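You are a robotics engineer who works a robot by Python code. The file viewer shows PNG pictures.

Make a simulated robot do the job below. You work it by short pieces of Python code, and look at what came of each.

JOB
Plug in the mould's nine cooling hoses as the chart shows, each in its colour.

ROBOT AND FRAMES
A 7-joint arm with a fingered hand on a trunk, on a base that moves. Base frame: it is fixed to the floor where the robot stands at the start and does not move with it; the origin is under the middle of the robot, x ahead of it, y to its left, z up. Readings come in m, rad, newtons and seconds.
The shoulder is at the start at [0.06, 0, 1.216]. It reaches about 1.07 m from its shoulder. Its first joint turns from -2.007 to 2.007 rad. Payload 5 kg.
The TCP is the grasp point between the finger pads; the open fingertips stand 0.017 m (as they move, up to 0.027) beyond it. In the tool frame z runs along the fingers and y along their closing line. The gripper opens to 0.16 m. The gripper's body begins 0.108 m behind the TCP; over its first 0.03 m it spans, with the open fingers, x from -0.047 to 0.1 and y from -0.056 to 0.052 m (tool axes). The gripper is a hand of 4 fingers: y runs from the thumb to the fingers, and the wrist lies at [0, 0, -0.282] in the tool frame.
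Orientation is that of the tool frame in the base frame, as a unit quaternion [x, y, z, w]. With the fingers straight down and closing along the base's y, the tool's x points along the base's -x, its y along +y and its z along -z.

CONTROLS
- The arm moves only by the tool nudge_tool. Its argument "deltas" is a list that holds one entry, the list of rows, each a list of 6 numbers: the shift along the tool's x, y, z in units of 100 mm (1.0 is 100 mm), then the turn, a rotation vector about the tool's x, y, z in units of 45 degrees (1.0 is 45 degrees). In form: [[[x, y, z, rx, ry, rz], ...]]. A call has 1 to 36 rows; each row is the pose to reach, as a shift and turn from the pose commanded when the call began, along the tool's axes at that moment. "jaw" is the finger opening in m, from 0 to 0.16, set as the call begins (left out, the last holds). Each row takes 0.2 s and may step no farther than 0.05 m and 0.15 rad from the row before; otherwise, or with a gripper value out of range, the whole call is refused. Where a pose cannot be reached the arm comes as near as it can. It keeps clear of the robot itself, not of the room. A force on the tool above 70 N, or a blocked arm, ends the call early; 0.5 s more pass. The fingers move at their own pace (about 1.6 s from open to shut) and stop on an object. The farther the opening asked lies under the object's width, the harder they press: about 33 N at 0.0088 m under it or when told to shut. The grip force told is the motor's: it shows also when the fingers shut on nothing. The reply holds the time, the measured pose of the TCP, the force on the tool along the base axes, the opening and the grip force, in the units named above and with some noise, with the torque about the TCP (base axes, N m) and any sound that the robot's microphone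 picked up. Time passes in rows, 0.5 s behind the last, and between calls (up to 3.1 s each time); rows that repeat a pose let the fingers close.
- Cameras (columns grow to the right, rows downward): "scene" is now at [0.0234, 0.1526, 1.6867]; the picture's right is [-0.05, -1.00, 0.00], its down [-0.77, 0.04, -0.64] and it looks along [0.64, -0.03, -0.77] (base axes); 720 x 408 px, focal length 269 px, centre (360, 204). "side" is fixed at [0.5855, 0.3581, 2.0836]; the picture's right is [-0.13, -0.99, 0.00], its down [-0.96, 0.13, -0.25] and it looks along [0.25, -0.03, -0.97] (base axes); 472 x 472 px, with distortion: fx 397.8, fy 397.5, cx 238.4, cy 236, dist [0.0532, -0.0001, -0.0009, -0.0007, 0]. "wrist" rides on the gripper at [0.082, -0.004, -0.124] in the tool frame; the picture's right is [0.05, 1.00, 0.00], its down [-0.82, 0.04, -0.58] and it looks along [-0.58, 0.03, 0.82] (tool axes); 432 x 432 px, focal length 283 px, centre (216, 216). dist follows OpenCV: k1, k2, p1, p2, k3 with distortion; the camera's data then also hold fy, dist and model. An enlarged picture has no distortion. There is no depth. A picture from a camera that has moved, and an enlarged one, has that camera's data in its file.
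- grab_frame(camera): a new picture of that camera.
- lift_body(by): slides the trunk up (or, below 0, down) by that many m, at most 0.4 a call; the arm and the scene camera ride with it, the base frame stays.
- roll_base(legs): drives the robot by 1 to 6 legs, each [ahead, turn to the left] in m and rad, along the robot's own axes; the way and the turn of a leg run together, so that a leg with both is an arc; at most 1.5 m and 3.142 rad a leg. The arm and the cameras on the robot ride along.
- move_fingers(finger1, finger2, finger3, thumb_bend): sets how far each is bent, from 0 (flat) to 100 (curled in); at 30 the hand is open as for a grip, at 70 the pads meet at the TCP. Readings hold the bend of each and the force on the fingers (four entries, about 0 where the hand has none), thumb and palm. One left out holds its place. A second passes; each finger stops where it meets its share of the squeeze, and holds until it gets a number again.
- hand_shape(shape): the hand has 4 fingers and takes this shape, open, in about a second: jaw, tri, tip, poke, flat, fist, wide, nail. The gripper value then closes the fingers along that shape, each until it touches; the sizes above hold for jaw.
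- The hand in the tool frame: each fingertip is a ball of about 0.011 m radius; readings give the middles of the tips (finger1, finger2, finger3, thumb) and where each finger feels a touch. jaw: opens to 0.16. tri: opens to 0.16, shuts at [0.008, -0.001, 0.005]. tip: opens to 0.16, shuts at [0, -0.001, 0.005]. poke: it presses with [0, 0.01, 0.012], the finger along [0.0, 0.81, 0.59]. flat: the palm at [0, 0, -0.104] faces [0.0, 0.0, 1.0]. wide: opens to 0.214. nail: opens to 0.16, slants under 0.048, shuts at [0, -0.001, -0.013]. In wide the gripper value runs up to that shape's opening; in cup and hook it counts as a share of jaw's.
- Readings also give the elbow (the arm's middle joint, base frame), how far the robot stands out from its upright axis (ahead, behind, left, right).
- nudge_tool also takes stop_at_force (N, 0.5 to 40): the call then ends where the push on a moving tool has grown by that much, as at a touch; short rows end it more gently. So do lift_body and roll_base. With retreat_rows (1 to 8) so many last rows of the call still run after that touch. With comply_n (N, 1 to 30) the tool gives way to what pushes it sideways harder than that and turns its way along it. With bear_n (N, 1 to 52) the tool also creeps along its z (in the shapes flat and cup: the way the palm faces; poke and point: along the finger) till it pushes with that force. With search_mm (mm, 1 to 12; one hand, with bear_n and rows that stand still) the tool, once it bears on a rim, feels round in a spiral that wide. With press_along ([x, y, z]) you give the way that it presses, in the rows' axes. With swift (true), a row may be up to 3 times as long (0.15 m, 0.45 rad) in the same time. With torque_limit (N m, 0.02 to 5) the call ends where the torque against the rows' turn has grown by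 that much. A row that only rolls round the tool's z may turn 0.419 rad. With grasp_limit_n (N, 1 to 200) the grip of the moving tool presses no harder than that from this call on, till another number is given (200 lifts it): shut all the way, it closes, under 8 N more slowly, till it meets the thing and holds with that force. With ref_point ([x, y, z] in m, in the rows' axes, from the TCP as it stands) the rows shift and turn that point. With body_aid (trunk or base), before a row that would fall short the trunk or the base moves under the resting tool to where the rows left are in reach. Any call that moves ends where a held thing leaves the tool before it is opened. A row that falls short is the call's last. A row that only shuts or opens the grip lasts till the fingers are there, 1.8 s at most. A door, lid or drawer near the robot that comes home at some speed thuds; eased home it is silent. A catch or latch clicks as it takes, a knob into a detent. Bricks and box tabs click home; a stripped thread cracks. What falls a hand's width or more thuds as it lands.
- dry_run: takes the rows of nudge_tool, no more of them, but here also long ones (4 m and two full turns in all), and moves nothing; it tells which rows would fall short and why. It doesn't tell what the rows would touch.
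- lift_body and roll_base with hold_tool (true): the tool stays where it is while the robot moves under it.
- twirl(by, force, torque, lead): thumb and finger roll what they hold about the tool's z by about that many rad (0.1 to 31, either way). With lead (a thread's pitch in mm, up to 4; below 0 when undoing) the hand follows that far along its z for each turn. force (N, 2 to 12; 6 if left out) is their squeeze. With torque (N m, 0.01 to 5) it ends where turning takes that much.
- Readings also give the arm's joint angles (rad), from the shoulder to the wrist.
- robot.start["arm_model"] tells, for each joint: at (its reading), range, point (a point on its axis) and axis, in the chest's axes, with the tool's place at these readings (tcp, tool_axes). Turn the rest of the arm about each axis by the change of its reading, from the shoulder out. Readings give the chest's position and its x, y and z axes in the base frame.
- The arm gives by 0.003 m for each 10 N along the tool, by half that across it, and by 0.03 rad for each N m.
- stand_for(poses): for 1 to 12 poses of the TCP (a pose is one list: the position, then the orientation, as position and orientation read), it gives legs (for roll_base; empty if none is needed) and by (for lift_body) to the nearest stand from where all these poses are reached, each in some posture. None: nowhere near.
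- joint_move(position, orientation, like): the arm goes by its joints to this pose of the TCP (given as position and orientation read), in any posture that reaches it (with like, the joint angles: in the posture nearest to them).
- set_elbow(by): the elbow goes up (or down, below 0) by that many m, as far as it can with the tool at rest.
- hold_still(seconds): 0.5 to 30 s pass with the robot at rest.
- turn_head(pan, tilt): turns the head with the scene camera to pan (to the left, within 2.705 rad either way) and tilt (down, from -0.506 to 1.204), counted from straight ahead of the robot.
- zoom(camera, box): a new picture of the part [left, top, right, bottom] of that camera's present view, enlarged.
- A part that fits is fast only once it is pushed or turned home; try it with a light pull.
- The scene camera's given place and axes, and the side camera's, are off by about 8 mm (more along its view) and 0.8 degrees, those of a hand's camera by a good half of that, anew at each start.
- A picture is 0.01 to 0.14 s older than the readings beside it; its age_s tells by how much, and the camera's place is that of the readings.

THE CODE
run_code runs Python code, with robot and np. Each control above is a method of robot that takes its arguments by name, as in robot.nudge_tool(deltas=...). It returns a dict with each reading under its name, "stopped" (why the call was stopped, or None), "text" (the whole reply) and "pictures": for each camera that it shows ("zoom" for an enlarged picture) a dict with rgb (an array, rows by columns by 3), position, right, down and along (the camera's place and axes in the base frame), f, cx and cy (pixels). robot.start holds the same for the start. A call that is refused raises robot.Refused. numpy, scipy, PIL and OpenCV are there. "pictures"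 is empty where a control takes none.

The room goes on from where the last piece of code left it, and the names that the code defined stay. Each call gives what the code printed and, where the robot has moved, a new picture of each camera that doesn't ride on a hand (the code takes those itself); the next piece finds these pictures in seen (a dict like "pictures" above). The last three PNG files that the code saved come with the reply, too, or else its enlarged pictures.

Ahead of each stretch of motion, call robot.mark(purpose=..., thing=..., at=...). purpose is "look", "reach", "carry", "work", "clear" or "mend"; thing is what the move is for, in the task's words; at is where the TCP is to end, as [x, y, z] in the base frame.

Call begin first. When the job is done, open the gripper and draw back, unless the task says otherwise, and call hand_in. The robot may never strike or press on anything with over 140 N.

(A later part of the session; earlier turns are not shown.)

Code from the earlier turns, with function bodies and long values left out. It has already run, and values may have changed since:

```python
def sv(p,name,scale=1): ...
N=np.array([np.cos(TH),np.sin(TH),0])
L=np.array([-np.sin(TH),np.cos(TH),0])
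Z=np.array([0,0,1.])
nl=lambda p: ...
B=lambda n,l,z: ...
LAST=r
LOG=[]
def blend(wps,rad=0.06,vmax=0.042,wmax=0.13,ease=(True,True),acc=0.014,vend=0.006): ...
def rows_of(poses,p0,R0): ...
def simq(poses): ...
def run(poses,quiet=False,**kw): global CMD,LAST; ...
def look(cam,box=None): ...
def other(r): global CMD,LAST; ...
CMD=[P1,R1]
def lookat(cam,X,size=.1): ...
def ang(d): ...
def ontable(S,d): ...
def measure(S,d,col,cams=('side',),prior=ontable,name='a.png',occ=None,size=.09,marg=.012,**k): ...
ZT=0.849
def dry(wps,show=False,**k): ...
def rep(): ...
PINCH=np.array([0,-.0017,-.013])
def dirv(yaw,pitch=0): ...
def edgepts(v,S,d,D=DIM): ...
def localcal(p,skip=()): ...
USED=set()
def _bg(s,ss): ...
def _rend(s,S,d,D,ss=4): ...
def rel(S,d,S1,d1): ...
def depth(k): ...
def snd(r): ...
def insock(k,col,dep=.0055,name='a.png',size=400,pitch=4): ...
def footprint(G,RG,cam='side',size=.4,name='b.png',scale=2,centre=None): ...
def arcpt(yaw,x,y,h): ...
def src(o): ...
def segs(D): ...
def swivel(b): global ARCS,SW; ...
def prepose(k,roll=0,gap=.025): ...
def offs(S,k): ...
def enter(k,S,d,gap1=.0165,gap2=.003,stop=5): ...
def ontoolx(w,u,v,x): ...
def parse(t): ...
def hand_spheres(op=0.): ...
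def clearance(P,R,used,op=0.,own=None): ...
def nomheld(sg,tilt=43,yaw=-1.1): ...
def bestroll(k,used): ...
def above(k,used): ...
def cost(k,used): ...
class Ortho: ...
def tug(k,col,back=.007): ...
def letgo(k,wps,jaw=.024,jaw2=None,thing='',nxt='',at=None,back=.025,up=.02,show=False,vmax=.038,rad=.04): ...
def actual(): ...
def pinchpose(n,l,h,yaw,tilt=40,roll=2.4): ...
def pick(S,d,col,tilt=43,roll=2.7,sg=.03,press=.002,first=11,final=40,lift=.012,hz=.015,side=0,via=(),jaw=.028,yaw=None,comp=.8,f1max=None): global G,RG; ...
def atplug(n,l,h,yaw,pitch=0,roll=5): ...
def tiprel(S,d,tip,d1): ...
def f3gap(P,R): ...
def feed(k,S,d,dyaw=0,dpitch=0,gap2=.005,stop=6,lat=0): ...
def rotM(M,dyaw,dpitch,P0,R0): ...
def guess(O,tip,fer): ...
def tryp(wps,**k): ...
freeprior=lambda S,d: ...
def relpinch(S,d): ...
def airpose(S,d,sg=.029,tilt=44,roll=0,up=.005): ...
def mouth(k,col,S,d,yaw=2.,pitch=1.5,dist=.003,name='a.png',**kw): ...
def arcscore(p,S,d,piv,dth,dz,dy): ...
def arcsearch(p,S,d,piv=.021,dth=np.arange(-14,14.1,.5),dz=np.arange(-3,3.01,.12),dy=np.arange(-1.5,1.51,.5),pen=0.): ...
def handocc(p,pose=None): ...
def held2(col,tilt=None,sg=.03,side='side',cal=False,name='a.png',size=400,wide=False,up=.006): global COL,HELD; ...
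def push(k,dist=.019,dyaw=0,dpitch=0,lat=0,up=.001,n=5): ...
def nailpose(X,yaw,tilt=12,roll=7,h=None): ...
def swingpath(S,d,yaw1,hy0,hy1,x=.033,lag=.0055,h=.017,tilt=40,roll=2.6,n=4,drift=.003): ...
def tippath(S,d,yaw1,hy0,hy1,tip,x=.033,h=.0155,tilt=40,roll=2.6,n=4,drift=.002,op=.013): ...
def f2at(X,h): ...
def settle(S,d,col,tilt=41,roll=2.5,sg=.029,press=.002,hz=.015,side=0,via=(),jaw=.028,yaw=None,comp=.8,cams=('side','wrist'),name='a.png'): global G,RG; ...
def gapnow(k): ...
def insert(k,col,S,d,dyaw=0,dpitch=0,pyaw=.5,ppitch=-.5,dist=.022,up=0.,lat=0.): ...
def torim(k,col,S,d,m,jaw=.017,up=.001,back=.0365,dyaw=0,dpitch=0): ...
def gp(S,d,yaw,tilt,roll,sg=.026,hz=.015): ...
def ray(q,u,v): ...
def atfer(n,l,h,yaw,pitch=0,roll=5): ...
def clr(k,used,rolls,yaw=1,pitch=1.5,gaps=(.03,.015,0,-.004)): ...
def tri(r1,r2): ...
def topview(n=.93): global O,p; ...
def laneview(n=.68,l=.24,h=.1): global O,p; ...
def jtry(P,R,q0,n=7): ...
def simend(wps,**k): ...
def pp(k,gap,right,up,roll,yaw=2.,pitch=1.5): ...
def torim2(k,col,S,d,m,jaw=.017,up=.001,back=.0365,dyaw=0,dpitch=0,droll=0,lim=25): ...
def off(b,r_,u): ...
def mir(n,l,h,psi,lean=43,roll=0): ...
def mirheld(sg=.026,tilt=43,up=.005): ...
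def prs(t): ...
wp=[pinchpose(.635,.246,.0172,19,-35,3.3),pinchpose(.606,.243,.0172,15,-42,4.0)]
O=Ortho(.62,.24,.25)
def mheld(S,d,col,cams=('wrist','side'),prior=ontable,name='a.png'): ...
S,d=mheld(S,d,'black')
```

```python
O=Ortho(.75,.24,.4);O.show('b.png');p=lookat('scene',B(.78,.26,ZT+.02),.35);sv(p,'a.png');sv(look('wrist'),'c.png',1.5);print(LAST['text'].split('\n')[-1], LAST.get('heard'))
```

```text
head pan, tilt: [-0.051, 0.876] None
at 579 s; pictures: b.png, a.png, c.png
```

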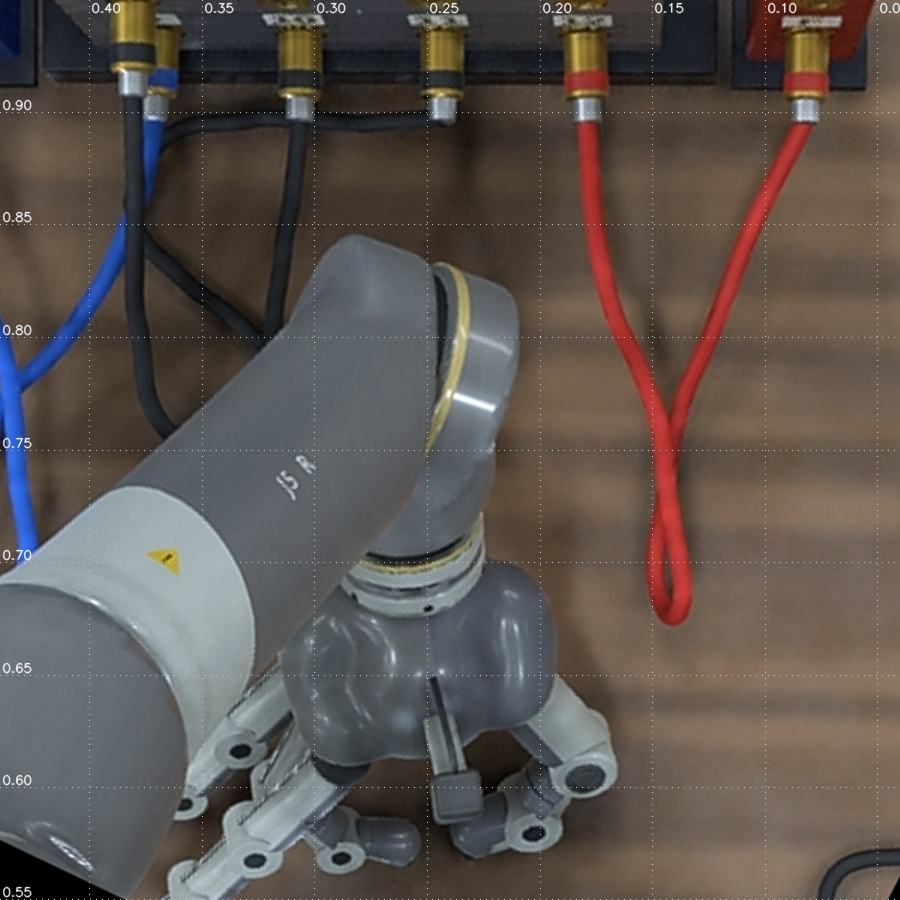

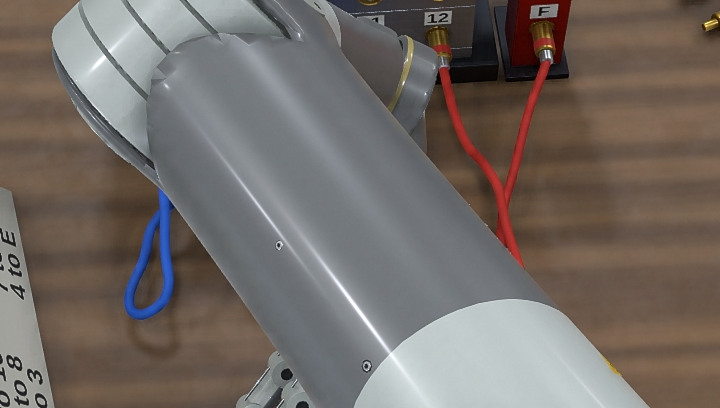

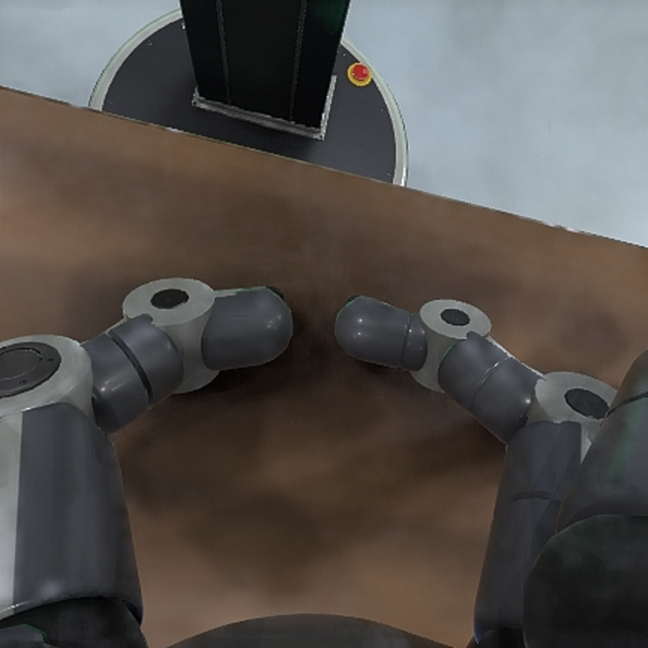

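```python
Pn,Rn=pinchpose(.63,.24,.075,15,0,3)
robot.mark(purpose='mend',thing='free plug of black hose 11-8',at=Pn.tolist())
wp=[pinchpose(.585,.241,.04,10,-36,4),(Pn,Rn)]
ps=tryp(wp,rad=.03,vmax=.03)
r=run(dry(wp,rad=.03,vmax=.03),jaw=.028);rep()
laneview(.76,.26,.03)
```

```text
8 every row is in reach
[[-0.63  1.42 -0.54  1.53 -1.94 -1.44  1.46  0.  ]
 [-0.7   1.28 -0.59  1.74 -1.89 -1.2   1.22  0.  ]
 [-0.74  1.17 -0.6   1.92 -1.77 -0.94  0.92  0.  ]
 [-0.72  1.06 -0.55  2.07 -1.56 -0.7   0.53  0.  ]]
t 580.5 nl [0.6305 0.2465 0.9089] err [ 1.3456  3.5081 -2.3651] F [-1.   0.1  0.4] T [-0.02 -0.   -0.03] gap 0.0283 grip 0.0 q [-0.7   1.05 -0.54  2.09 -1.47 -0.68  0.41]  
 pinch z 0.9213 ff [0.0, 0.0, 0.0, 0.1, 0.1, 0.0] touch None tips [[29.8, 124.3, -14.0], [0.1, 24.4, -11.7], [-29.7, 124.6, -15.6], [0.3, -26.5, -14.2]]
at 581 s; pictures: scene, side, a.png, b.png, c.png
```

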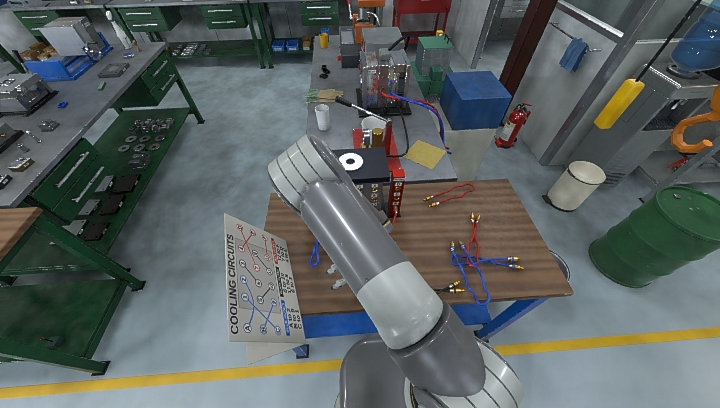

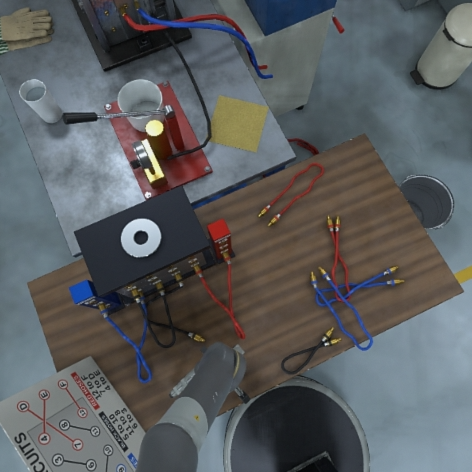

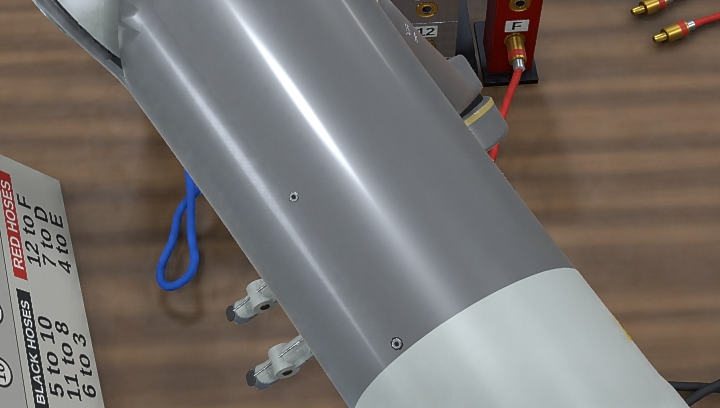

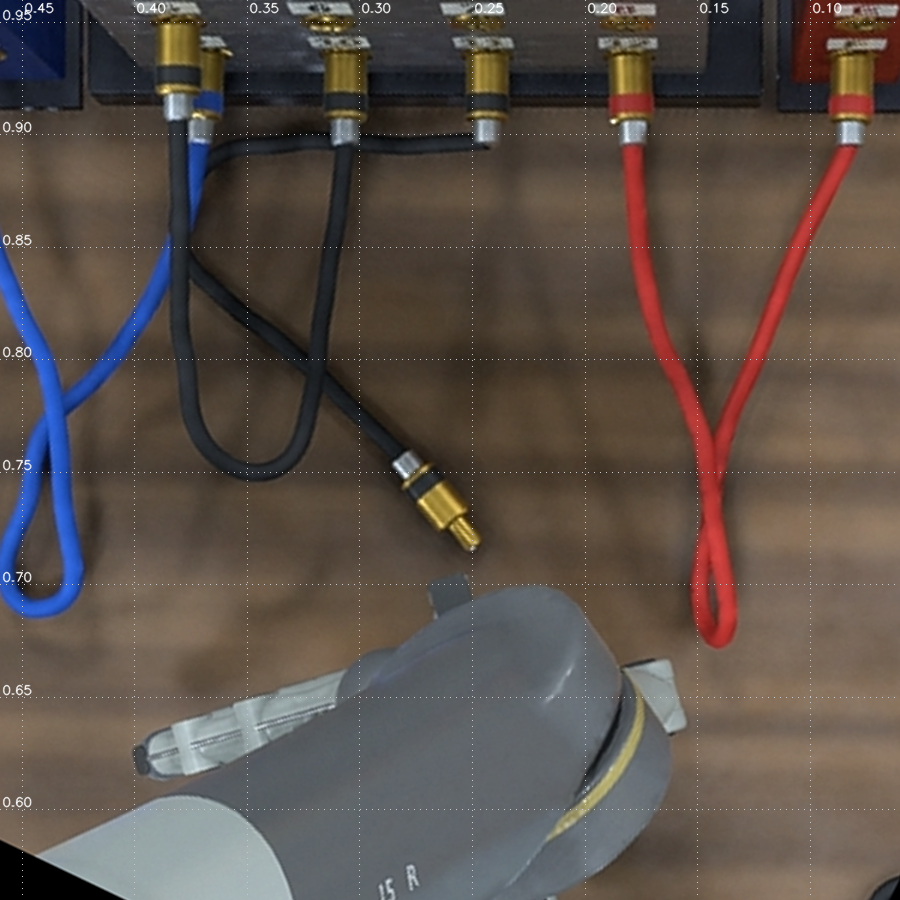

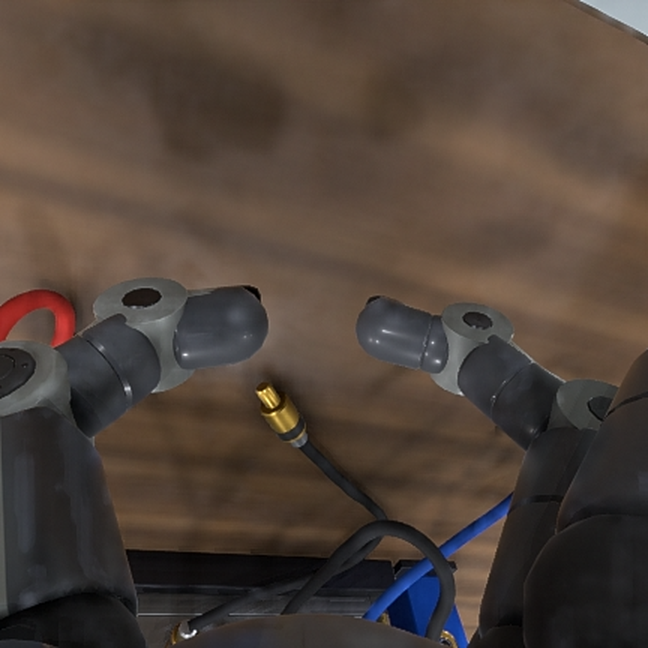

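```python
O=Ortho(.76,.26,.4)
S,d=guess(O,(477,547),(399,455))
S,d,im=measure(S,d,'black',cams=('side','wrist'),occ=handocc,name='a.png')
def show(w2,step=3):
    ps=blend([tuple(CMD)]+w2);Q=simq(ps)
    for p_,q_ in list(zip(ps,Q))[::step]+[(ps[-1],Q[-1])]: print(nl(p_[0]).round(3),q_.round(2))
    r=robot.dry_run(deltas=[rows_of([ps[int(i)] for i in np.linspace(0,len(ps)-1,min(36,len(ps)))],*CMD)]);print(len(ps),r['text'].split('\nfingertips')[0])
G,RG=gp(S,d,-138,12,2.7)
rest=[(G+Z*.05,RG),(G,RG),pinchpose(.67,.26,.02,-120,20,2.7),pinchpose(.67,.26,.015,-115,43,2.7)]
print('cw');show([pinchpose(.66,.24,.10,-25,25,3),pinchpose(.70,.25,.12,-85,28,3)]+rest+[pinchpose(.69,.23,.10,-60,43),pinchpose(.78,.18,.13,0,43),pinchpose(.88,.179,.13,2,43)])
print('ccw');show([pinchpose(.66,.24,.10,80,10,3),pinchpose(.70,.25,.12,150,10,3)]+rest+[pinchpose(.66,.25,.1,180,35),pinchpose(.68,.23,.13,90,43),pinchpose(.78,.18,.13,0,43),pinchpose(.88,.179,.13,2,43)],4)
```

```text
plug [0.7281 0.258  0.8584] (-139.5, -2.5) 406
cw
[0.631 0.243 0.913] [-0.71  1.04 -0.54  2.11 -1.43 -0.64  0.39  0.  ]
[0.646 0.242 0.923] [-0.77  1.   -0.53  2.23 -0.92 -0.53  0.16  0.  ]
[0.663 0.241 0.935] [-0.99  1.05 -0.6   2.29 -0.37 -0.53  0.15  0.  ]
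[0.677 0.242 0.944] [-1.04  1.04 -0.58  2.21 -0.24 -0.21  0.27  0.  ]
[0.691 0.243 0.951] [-1.01  1.03 -0.55  2.05 -0.18  0.18  0.34  0.  ]
[0.706 0.246 0.953] [-0.95  1.07 -0.54  1.86 -0.1   0.52  0.41  0.  ]
[0.723 0.256 0.933] [-0.84  1.12 -0.5   1.7   0.03  0.67  0.52  0.  ]
[0.742 0.267 0.91 ] [-0.73  1.18 -0.47  1.58  0.18  0.77  0.66  0.  ]
[0.725 0.266 0.853] [-0.71  1.28 -0.44  1.54  0.24  0.71  0.7   0.  ]
[0.67  0.253 0.856] [-0.88  1.34 -0.5   1.57  0.07  0.83  0.65  0.  ]
[0.673 0.247 0.867] [-0.99  1.47 -0.57  1.42 -0.15  1.09  0.59  0.  ]
[0.684 0.236 0.901] [-1.13  1.36 -0.61  1.7  -0.2   0.72  0.56  0.  ]
[0.697 0.225 0.934] [-1.26  1.3  -0.69  1.96 -0.26  0.29  0.57  0.  ]
[0.726 0.211 0.949] [-1.36  1.39 -0.83  2.14 -0.26 -0.23  0.6   0.  ]
[0.76  0.196 0.96 ] [-1.32  1.55 -0.97  2.23 -0.11 -0.83  0.54  0.  ]
[0.813 0.183 0.969] [-1.12  1.63 -1.07  2.14 -0.05 -1.26  0.44  0.  ]
[0.889 0.182 0.97 ] [-0.99  1.66 -1.14  1.91 -0.17 -1.21  0.48  0.  ]
[0.889 0.182 0.97 ] [-0.99  1.66 -1.14  1.91 -0.17 -1.21  0.48  0.  ]
49 every row is in reach
ccw
[0.63  0.243 0.912] [-0.71  1.04 -0.54  2.1  -1.48 -0.67  0.38  0.  ]
[0.642 0.243 0.922] [-0.69  1.04 -0.57  2.07 -1.5  -0.74 -0.04  0.  ]
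[0.654 0.243 0.934] [-0.67  1.04 -0.59  2.02 -1.56 -0.83 -0.47  0.  ]
[0.67  0.245 0.943] [-0.68  1.06 -0.63  1.91 -1.72 -0.93 -0.74  0.  ]
[0.686 0.247 0.951] [-0.72  1.09 -0.66  1.8  -1.88 -1.   -1.02  0.  ]
[0.705 0.252 0.948] [-0.75  1.13 -0.66  1.7  -2.02 -1.01 -1.34  0.  ]
[0.726 0.261 0.925] [-0.77  1.2  -0.63  1.6  -2.14 -0.96 -1.7   0.  ]
[0.746 0.27  0.9  ] [-0.78  1.25 -0.59  1.54 -2.27 -0.85 -2.11  0.  ]
[0.68  0.256 0.856] [-0.91  1.33 -0.58  1.63 -2.38 -0.75 -2.28  0.  ]
[0.667 0.251 0.863] [-0.96  1.53 -0.66  1.32 -2.42 -1.28 -1.87  0.  ]
[0.66  0.249 0.901] [-0.79  1.43 -0.63  1.31 -2.22 -1.49 -1.57  0.  ]
[0.654 0.247 0.936] [-0.65  1.31 -0.61  1.42 -2.02 -1.55 -1.32  0.  ]
[0.661 0.244 0.949] [-0.47  1.26 -0.55  1.48 -1.83 -1.59 -1.08  0.  ]
[0.669 0.242 0.959] [-0.33  1.19 -0.51  1.63 -1.63 -1.54 -0.93  0.  ]
[0.678 0.238 0.968] [-0.23  1.1  -0.46  1.85 -1.39 -1.41 -0.88  0.  ]
[0.711 0.222 0.97 ] [-0.16  1.04 -0.39  2.04 -1.06 -1.25 -0.89  0.  ]
[0.748 0.203 0.97 ] [-0.15  0.99 -0.29  2.18 -0.58 -1.1  -0.93  0.  ]
[0.788 0.186 0.97 ] [-0.27  0.97 -0.23  2.2  -0.02 -0.94 -0.94  0.  ]
[0.889 0.182 0.97 ] [-0.24  1.02 -0.22  1.91 -0.15 -0.67 -0.92  0.  ]
[0.889 0.182 0.97 ] [-0.24  1.02 -0.22  1.91 -0.15 -0.67 -0.92  0.  ]
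73 would fall short: row 14, 15, 16, 17, 18, 19, 20, 21, 22 (row 14: joint 7 at its end (1 is at the shoulder); short by 0.003 m and 1.03 rad; another posture of the arm reaches the last pose; with body_aid the robot looks for a place from which the rows are in reach)
at 581 s; pictures: scene, side, a.png
```

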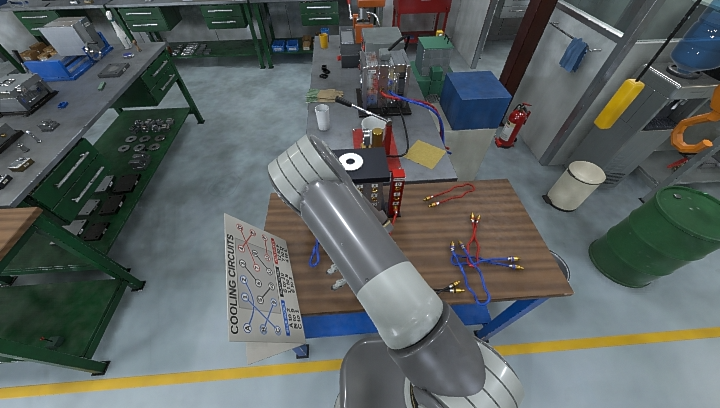

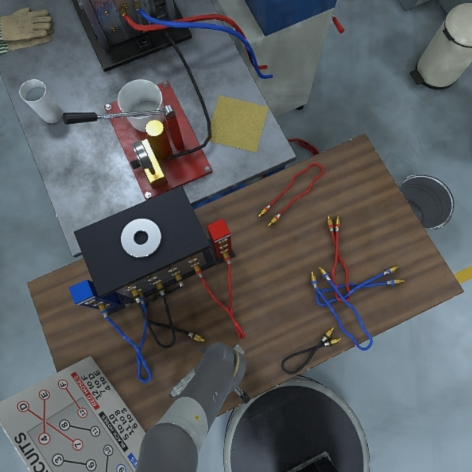

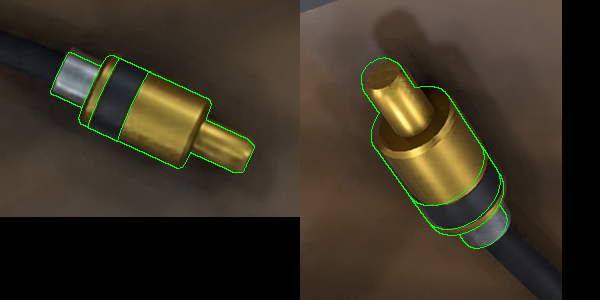

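```python
S[2]=ZT+.009;d=dirv(ang(d)[0],0)
G,RG=gp(S,d,-136,12,3.2,sg=.0245)
O.show('b.png',hands=[(G,RG,.014)],hmax=.08)
print([(round(float(a)*1e3,1),str(b)) for a,b in clearance(G,RG,USED,.014) if 'bench' not in b][:4])
robot.mark(purpose='reach',thing='free plug of black hose 11-8',at=G.tolist())
r=run(dry([pinchpose(.66,.24,.10,-25,22,3),pinchpose(.70,.25,.11,-85,24,3),(G+Z*.065+d*.012,RG)],rad=.04));rep()
p=lookat('scene',B(.78,.26,ZT+.05),.35);sv(p,'a.png');sv(look('wrist'),'c.png',1.5)
```

```text
[(30.6, 'f1-11'), (36.9, 'f1-12'), (44.9, 'f1-base'), (45.0, 'cam-5')]
t 585.6 nl [0.7379 0.264  0.9143] err [ 0.0788  2.0023 -2.257 ] F [0.2 0.3 0.8] T [ 0.01 -0.01 -0.02] gap 0.0284 grip 0.0 q [-0.63  1.12 -0.37  1.61  0.1   0.73  0.78]  
 pinch z 0.9259 ff [0.0, 0.0, 0.0, 0.0, 0.0, 0.0] touch None tips [[29.8, 124.3, -14.0], [0.1, 24.4, -11.7], [-29.7, 124.6, -15.6], [0.3, -26.5, -14.2]]
at 586 s; pictures: scene, side, b.png, a.png, c.png
```

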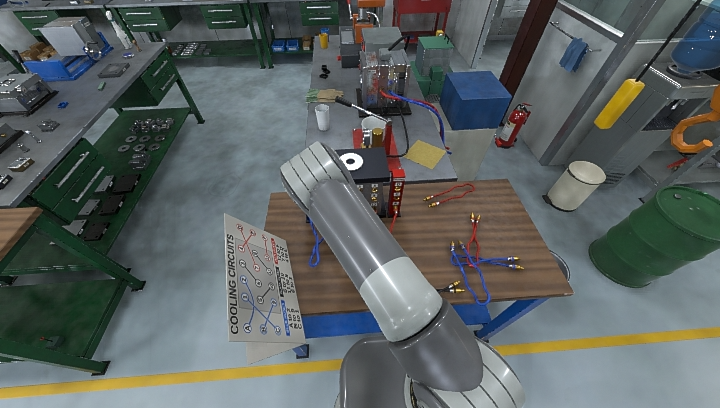

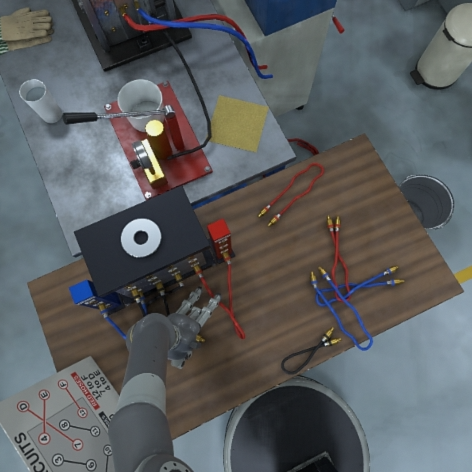

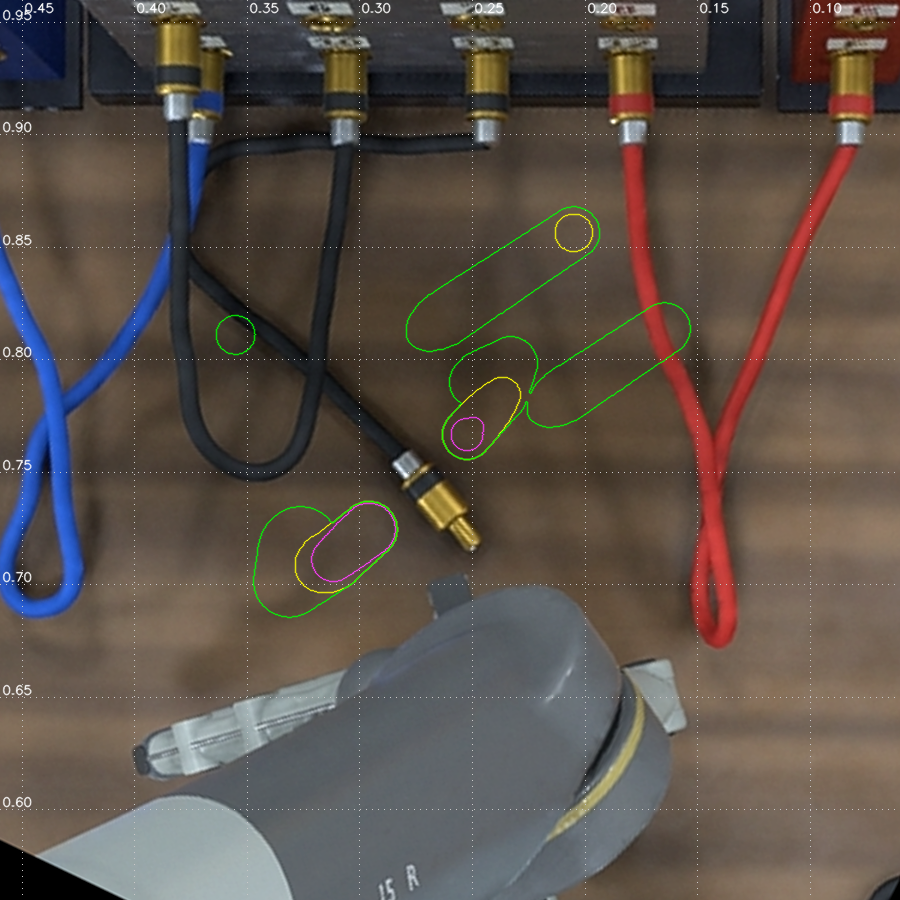

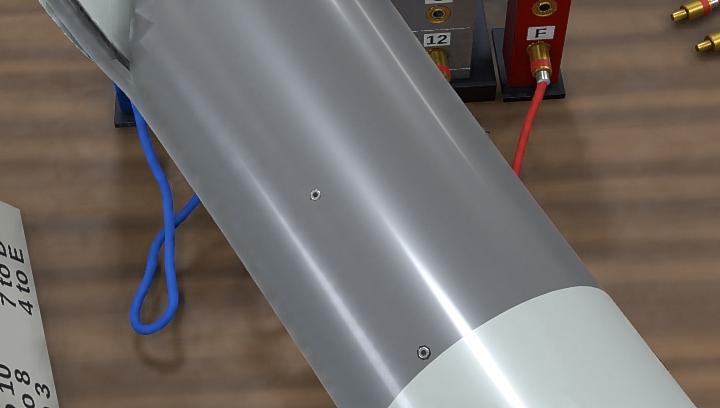

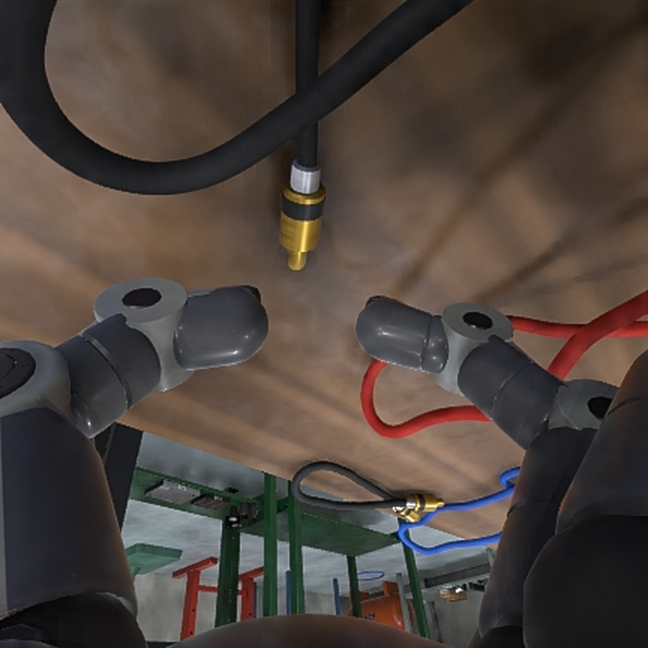

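```python
S,d,im=measure(S,d,'black',cams=('wrist',),occ=handocc,name='b.png');d=dirv(ang(d)[0],0)
r=other(robot.move_fingers(finger3=26))
ok,S,d=settle(S,d,'black',tilt=12,roll=3.4,sg=.025,press=.0015,hz=.0138,yaw=-137,via=[(G+Z*.035+d*.004,RG)],cams=('wrist',))
sv(look('wrist'),'c.png',1.5);sv(lookat('side',B(.78,.25,ZT+.03),.3),'b.png')
```

```text
plug [0.7274 0.2569 0.8575] (-139.7, -0.7) 409
t 588.4 nl [0.7461 0.2708 0.8514] err [0.6819 4.267  2.5319] F [-1.9  0.8 12.1] T [ 0.01 -0.11  0.14] gap 0.0289 grip 0.2 q [-0.62  1.28 -0.36  1.48  0.14  0.7   0.83]  
 pinch z 0.8622 ff [0.0, 0.0, 0.1, 0.0, 8.7, 0.0] touch [None, None, None, [0.0077, -0.0269, -0.0052]] tips [[29.8, 124.3, -14.0], [0.1, 24.4, -11.7], [-29.9, 129.5, -18.9], [-0.1, -26.1, -15.1]]
plug [0.7282 0.2577 0.8573] (-140.2, -1.2) 868
pinch back 25.9 left -2.6 up 5.0 | tilt 12.6 yaw -4.0
ok True
at 588 s; pictures: scene, side, a.png, c.png, b.png
```

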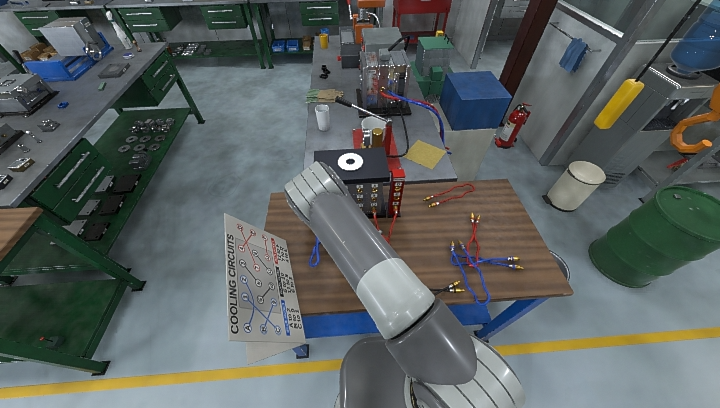

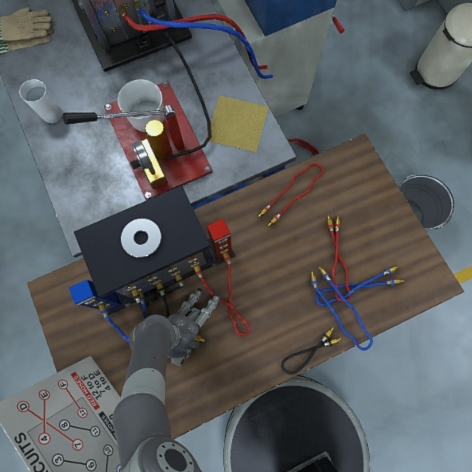

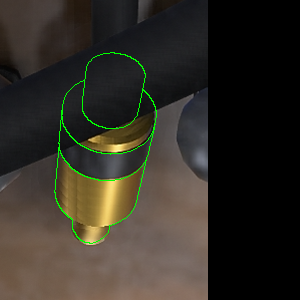

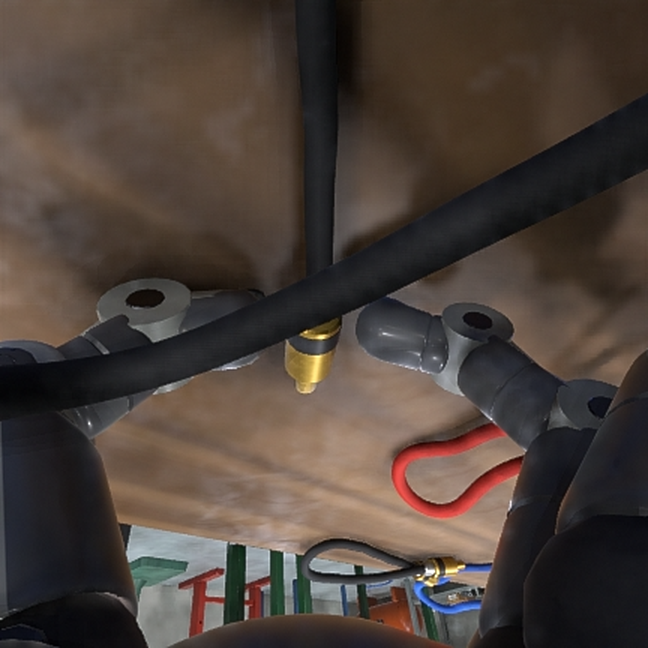

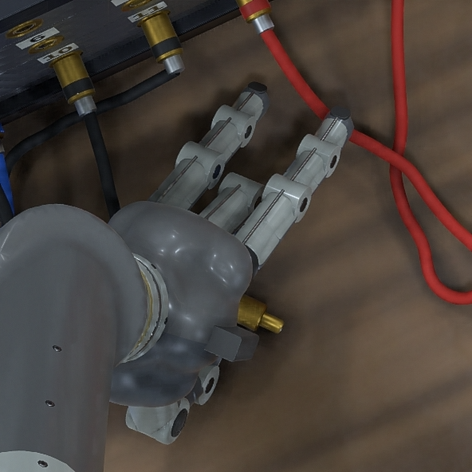

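```python
print(LAST['bend'],[ (prs(t)['bend'],prs(t)['fingertips'][2]) for t in LOG[-3:]])
r=run([(CMD[0]+Z*.001,CMD[1])],jaw=0.0,grasp_limit_n=11,quiet=True);rep();print(r['finger_gap'],r['bend'])
assert .006<r['finger_gap']<.019
Pq,Rq=pinchpose(.675,.25,.024,-118,14,4)
robot.mark(purpose='carry',thing='free plug of black hose 11-8',at=Pq.tolist())
r=run(dry([(G+Z*.012-N*.012+L*.008,RG),pinchpose(.71,.275,.027,-130,13,4),(Pq,Rq)],rad=.015,vmax=.014));rep()
sv(look('wrist'),'c.png',1.5);O=Ortho(.74,.26,.4);O.show('b.png')
```

```text
[2.0, 68.0, 0.0, 53.0] [([2.0, 68.0, 1.0, 53.0], [-0.0297, 0.1246, -0.0156]), ([2.0, 68.0, 16.0, 53.0], [-0.0303, 0.1071, -0.0013]), ([2.0, 68.0, 0.0, 53.0], [-0.0299, 0.1295, -0.0189])]
 pinch z 0.8643 ff [0.0, 0.3, 0.0, 0.1, 5.1, 0.1] touch [None, [0.001, 0.0069, -0.0097], None, [0.0065, -0.0221, -0.0037]] tips [[29.8, 124.3, -14.0], [-0.1, 17.5, -11.3], [-31.1, 125.9, -16.1], [0.2, -22.5, -15.2]]
0.0176 [2.0, 72.0, 0.0, 56.0]
t 591.0 nl [0.6772 0.2482 0.8583] err [ 0.7739  2.4752 -2.4031] F [ 0.6 -0.4 -0.7] T [ 0.01 -0.03 -0.01] gap 0.0101 grip 4.9 q [-0.68  1.17 -0.32  1.8   0.1   0.4   0.72]  
 pinch z 0.8711 ff [0.0, 3.9, 0.0, 0.0, 3.9, 0.1] touch [None, [-0.0032, 0.0061, -0.0073], None, [-0.0071, -0.0123, -0.0025]] tips [[29.8, 100.5, 2.3], [0.2, 14.9, -11.9], [-29.8, 105.0, 0.7], [-0.3, -21.3, -13.5]]
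at 591 s; pictures: scene, side, c.png, b.png
```

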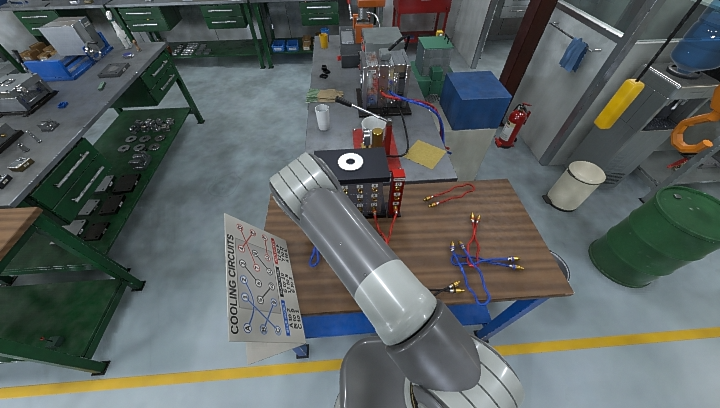

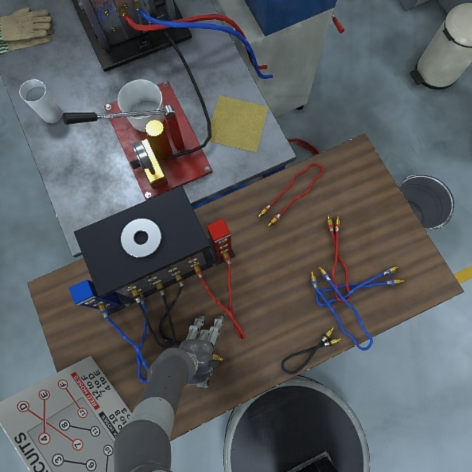

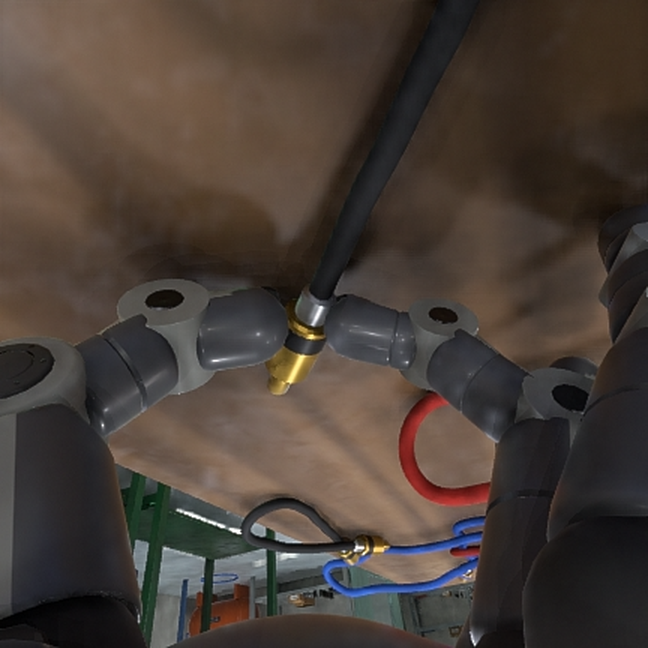

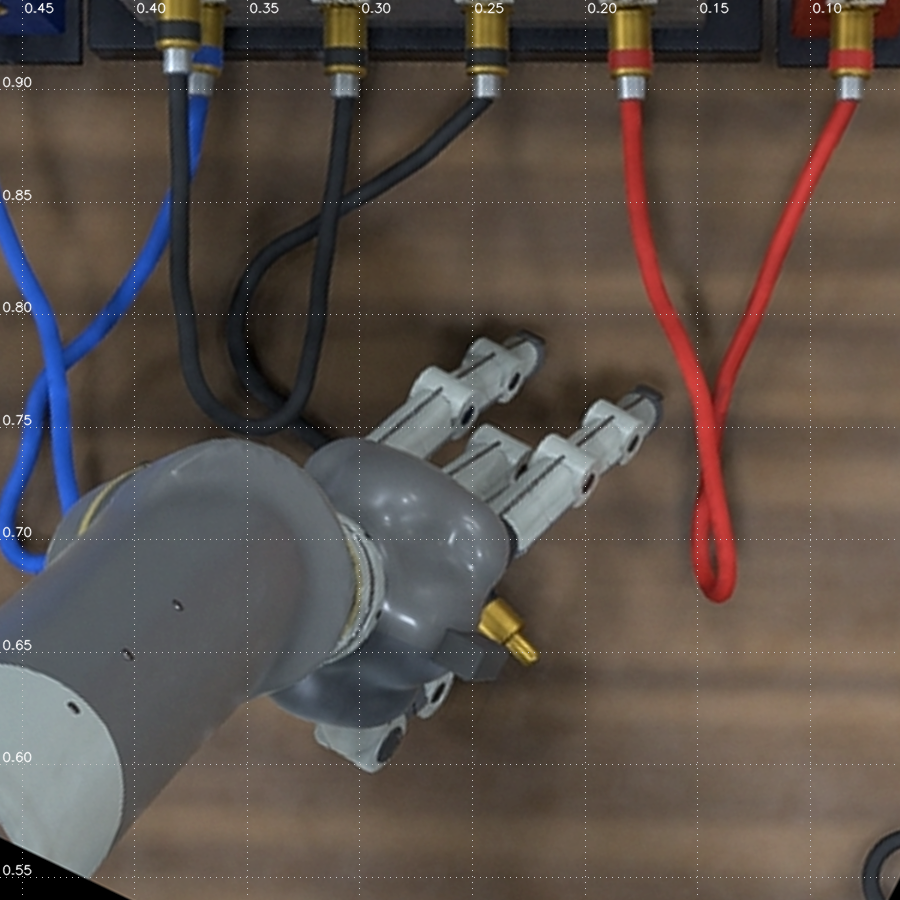

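```python
P,R=actual();d=dirv(-140,0);S=P+R@PINCH+d*.027-Z*.006
S,d=mheld(S,d,'black',prior=freeprior,name='a.png')
Pq,Rq=pinchpose(.672,.242,.0215,-84,16,5)
r=run(dry([(Pq,Rq)],vmax=.014,wmax=.1),jaw=0.,grasp_limit_n=14);rep()
P,R=actual();d=dirv(-100,0);S=P+R@PINCH+d*.027-Z*.006
S,d=mheld(S,d,'black',prior=freeprior,name='b.png');sv(look('wrist'),'c.png',1.5)
```

```text
plug [0.6565 0.2317 0.8663] (-135.4, 3.0) 328
pinch back 28.2 left -1.5 up 6.2 | tilt 8.1 yaw -17.4
t 592.8 nl [0.6774 0.241  0.8561] err [ 1.5488  2.1239 -2.2786] F [ 1.2 -1.2  1.2] T [ 0.05 -0.16 -0.13] gap 0.0081 grip 14.2 q [-0.74  1.15 -0.33  1.94 -0.07  0.07  0.53]  
 pinch z 0.8685 ff [1.5, 12.0, 0.1, 0.0, 11.3, 0.0] touch [[0.0336, 0.0951, 0.0122], [-0.0042, 0.0054, -0.0029], None, [-0.0071, -0.012, -0.0031]] tips [[29.9, 96.7, 2.8], [0.2, 14.4, -11.3], [-29.1, 93.5, 4.0], [-0.5, -19.4, -13.8]]
plug [0.6673 0.2166 0.8655] (-104.1, 7.5) 277
pinch back 28.5 left -2.1 up 6.8 | tilt 4.0 yaw -19.0
at 593 s; pictures: scene, side, a.png, b.png, c.png
```

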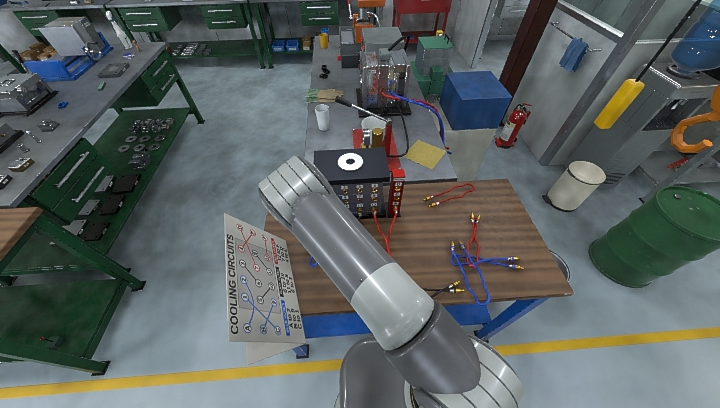

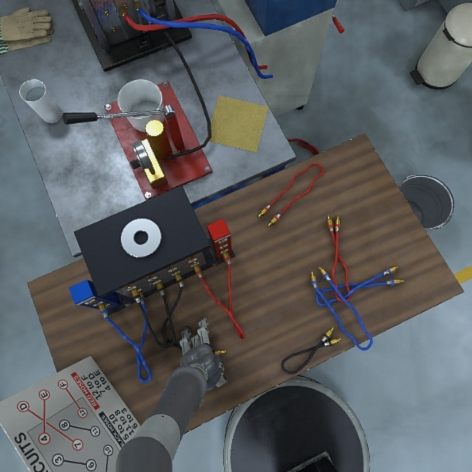

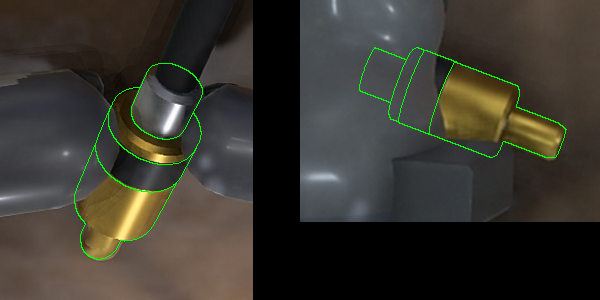

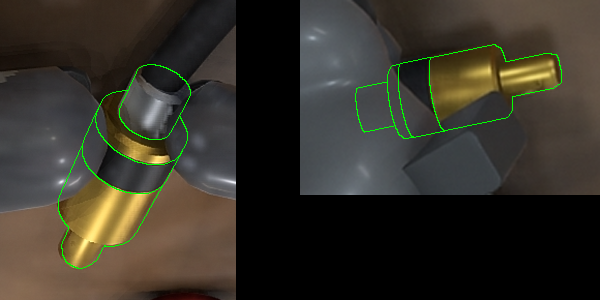

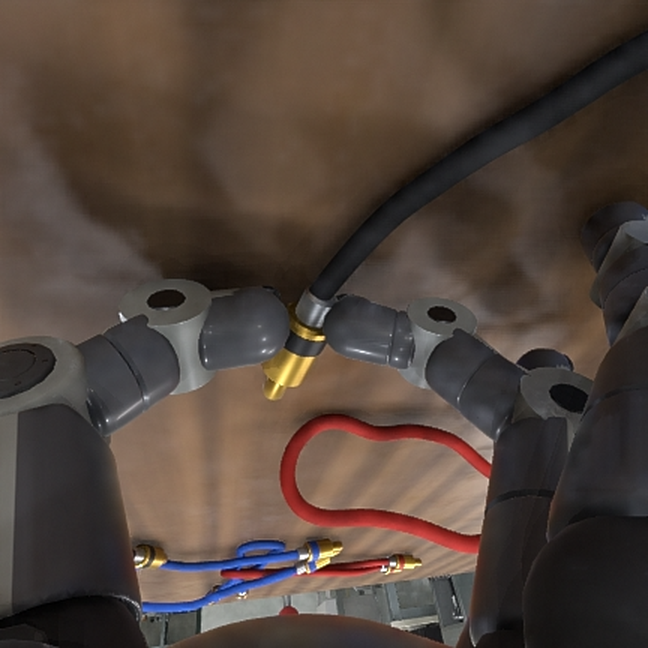

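```python
r=run(dry([pinchpose(.681,.231,.0175,-86,16,4.5)],vmax=.008,wmax=.1),quiet=True);rep()
wp=[pinchpose(.681,.231,.0168,-87,17,3.5),pinchpose(.681,.230,.0175,-92,30,3.2),pinchpose(.681,.229,.0185,-97,43,3.2)]
ps=dry(wp,rad=.005,vmax=.01,wmax=.1)
r=run([tuple(CMD)]+ps,jaw=.019);rep()
P,R=actual();d=dirv(-105,0);S=P+R@PINCH+d*.027;S[2]=ZT+.009
S,d=mheld(S,d,'black',name='b.png');sv(look('wrist'),'c.png',1.5)
```

```text
pinch z 0.8657 ff [7.0, 12.0, 0.1, 0.0, 11.3, 0.0] touch [[0.032, 0.0977, 0.0106], [-0.0031, 0.0059, -0.0029], None, [-0.0074, -0.0123, -0.0035]] tips [[29.7, 99.7, 2.3], [0.0, 12.9, -11.7], [-29.1, 93.5, 4.0], [-0.5, -19.4, -13.8]]
t 597.3 nl [0.6841 0.2255 0.8583] err [1.2042 5.6277 0.0691] F [0.3 2.2 5.9] T [ 0.14 -0.64  0.29] gap 0.0141 grip 1.1 q [-1.02  1.45 -0.57  1.55 -0.17  0.83  0.64]  
 pinch z 0.8678 ff [5.5, 1.1, 0.0, 0.0, 0.7, 0.0] touch [[0.0358, 0.116, -0.003], [0.0026, 0.0071, -0.0069], None, [-0.0083, -0.0122, -0.0023]] tips [[30.3, 117.3, -9.5], [-0.1, 15.8, -11.7], [-30.3, 106.1, -1.9], [0.0, -21.2, -15.3]]
plug [0.668  0.2049 0.8575] (-123.6, -4.8) 627
pinch back 34.2 left -4.9 up 7.5 | tilt 37.3 yaw -29.2
at 597 s; pictures: scene, side, b.png, c.png
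```

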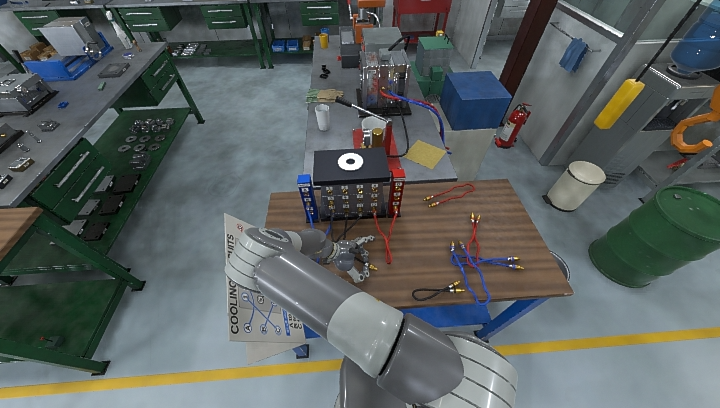

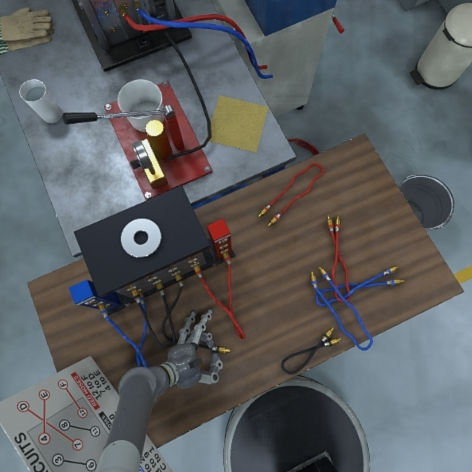

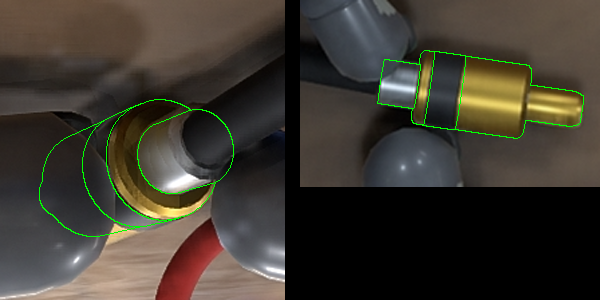

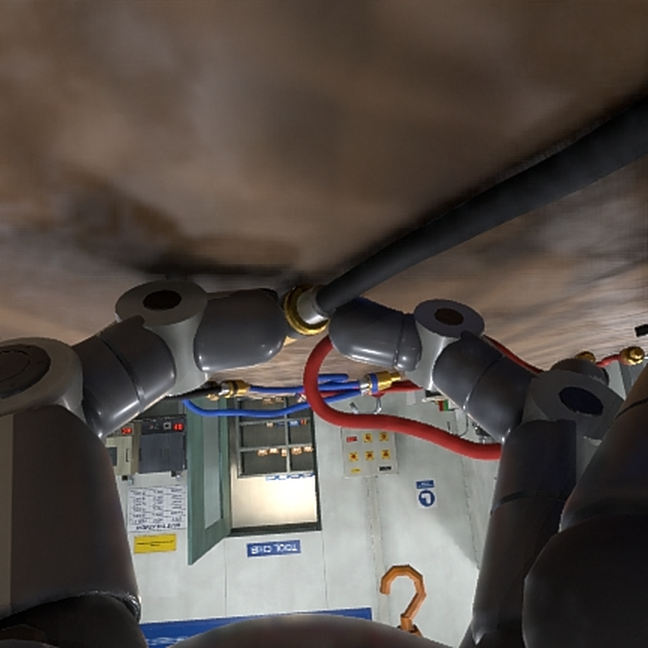

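```python
G,RG=CMD[0].copy(),CMD[1].copy()
r=run([(G-Z*.0015,RG)],jaw=0.0,grasp_limit_n=11,quiet=True);rep();print(r['finger_gap'])
r=run(blend([tuple(CMD),(G+Z*.012,RG)],vmax=.008),quiet=True);rep();print(r['finger_gap'])
r=run([tuple(CMD)]*5,jaw=0.0,grasp_limit_n=33,quiet=True);rep();print(r['finger_gap'])
P,R=actual();d=dirv(-118,0);S=P+R@PINCH+d*.033-Z*.006
S,d=mheld(S,d,'black',prior=freeprior,cams=('wrist','side','scene'),name='b.png');sv(look('wrist'),'c.png',1.5)
```

```text
pinch z 0.8663 ff [6.5, 5.0, 0.0, 0.0, 3.8, 0.0] touch [[0.036, 0.1173, -0.0038], [0.0035, 0.0067, -0.0064], None, [-0.0049, -0.01, -0.002]] tips [[30.0, 118.1, -9.5], [0.2, 15.6, -11.8], [-30.3, 111.7, -5.0], [-0.6, -20.4, -15.5]]
0.0124
 pinch z 0.8772 ff [1.6, 8.4, 0.0, 0.1, 7.0, 0.0] touch [[0.0371, 0.1057, 0.0048], [0.0035, 0.006, -0.0026], None, [-0.0025, -0.0086, -0.0015]] tips [[29.6, 107.6, -2.1], [0.1, 14.1, -12.4], [-29.8, 94.5, 4.1], [0.6, -18.4, -13.6]]
0.0075
t 600.0 nl [0.6849 0.2219 0.8675] err [0. 0. 0.] F [0.4 0.3 2.2] T [ 0.06 -0.13  0.03] gap 0.0001 grip 24.6 q [-1.02  1.43 -0.57  1.56 -0.18  0.86  0.62] STOP stopped in row 3: the held thing left the tool; the commanded pose is now the measured one 
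 pinch z 0.8779 ff [1.5, 0.1, 0.0, 0.0, 0.0, 0.0] touch [[0.0374, 0.1041, 0.0068], None, None, None] tips [[29.7, 104.9, -0.5], [-0.2, 4.1, -15.4], [-30.1, 105.1, 0.3], [-0.1, -11.7, -16.4]]
0.0001
plug [0.6598 0.2564 0.8859] (-133.8, -2.8) 62
pinch back -2.2 left 33.8 up -8.0 | tilt 30.9 yaw -38.8
at 601 s; pictures: scene, side, b.png, c.png
```

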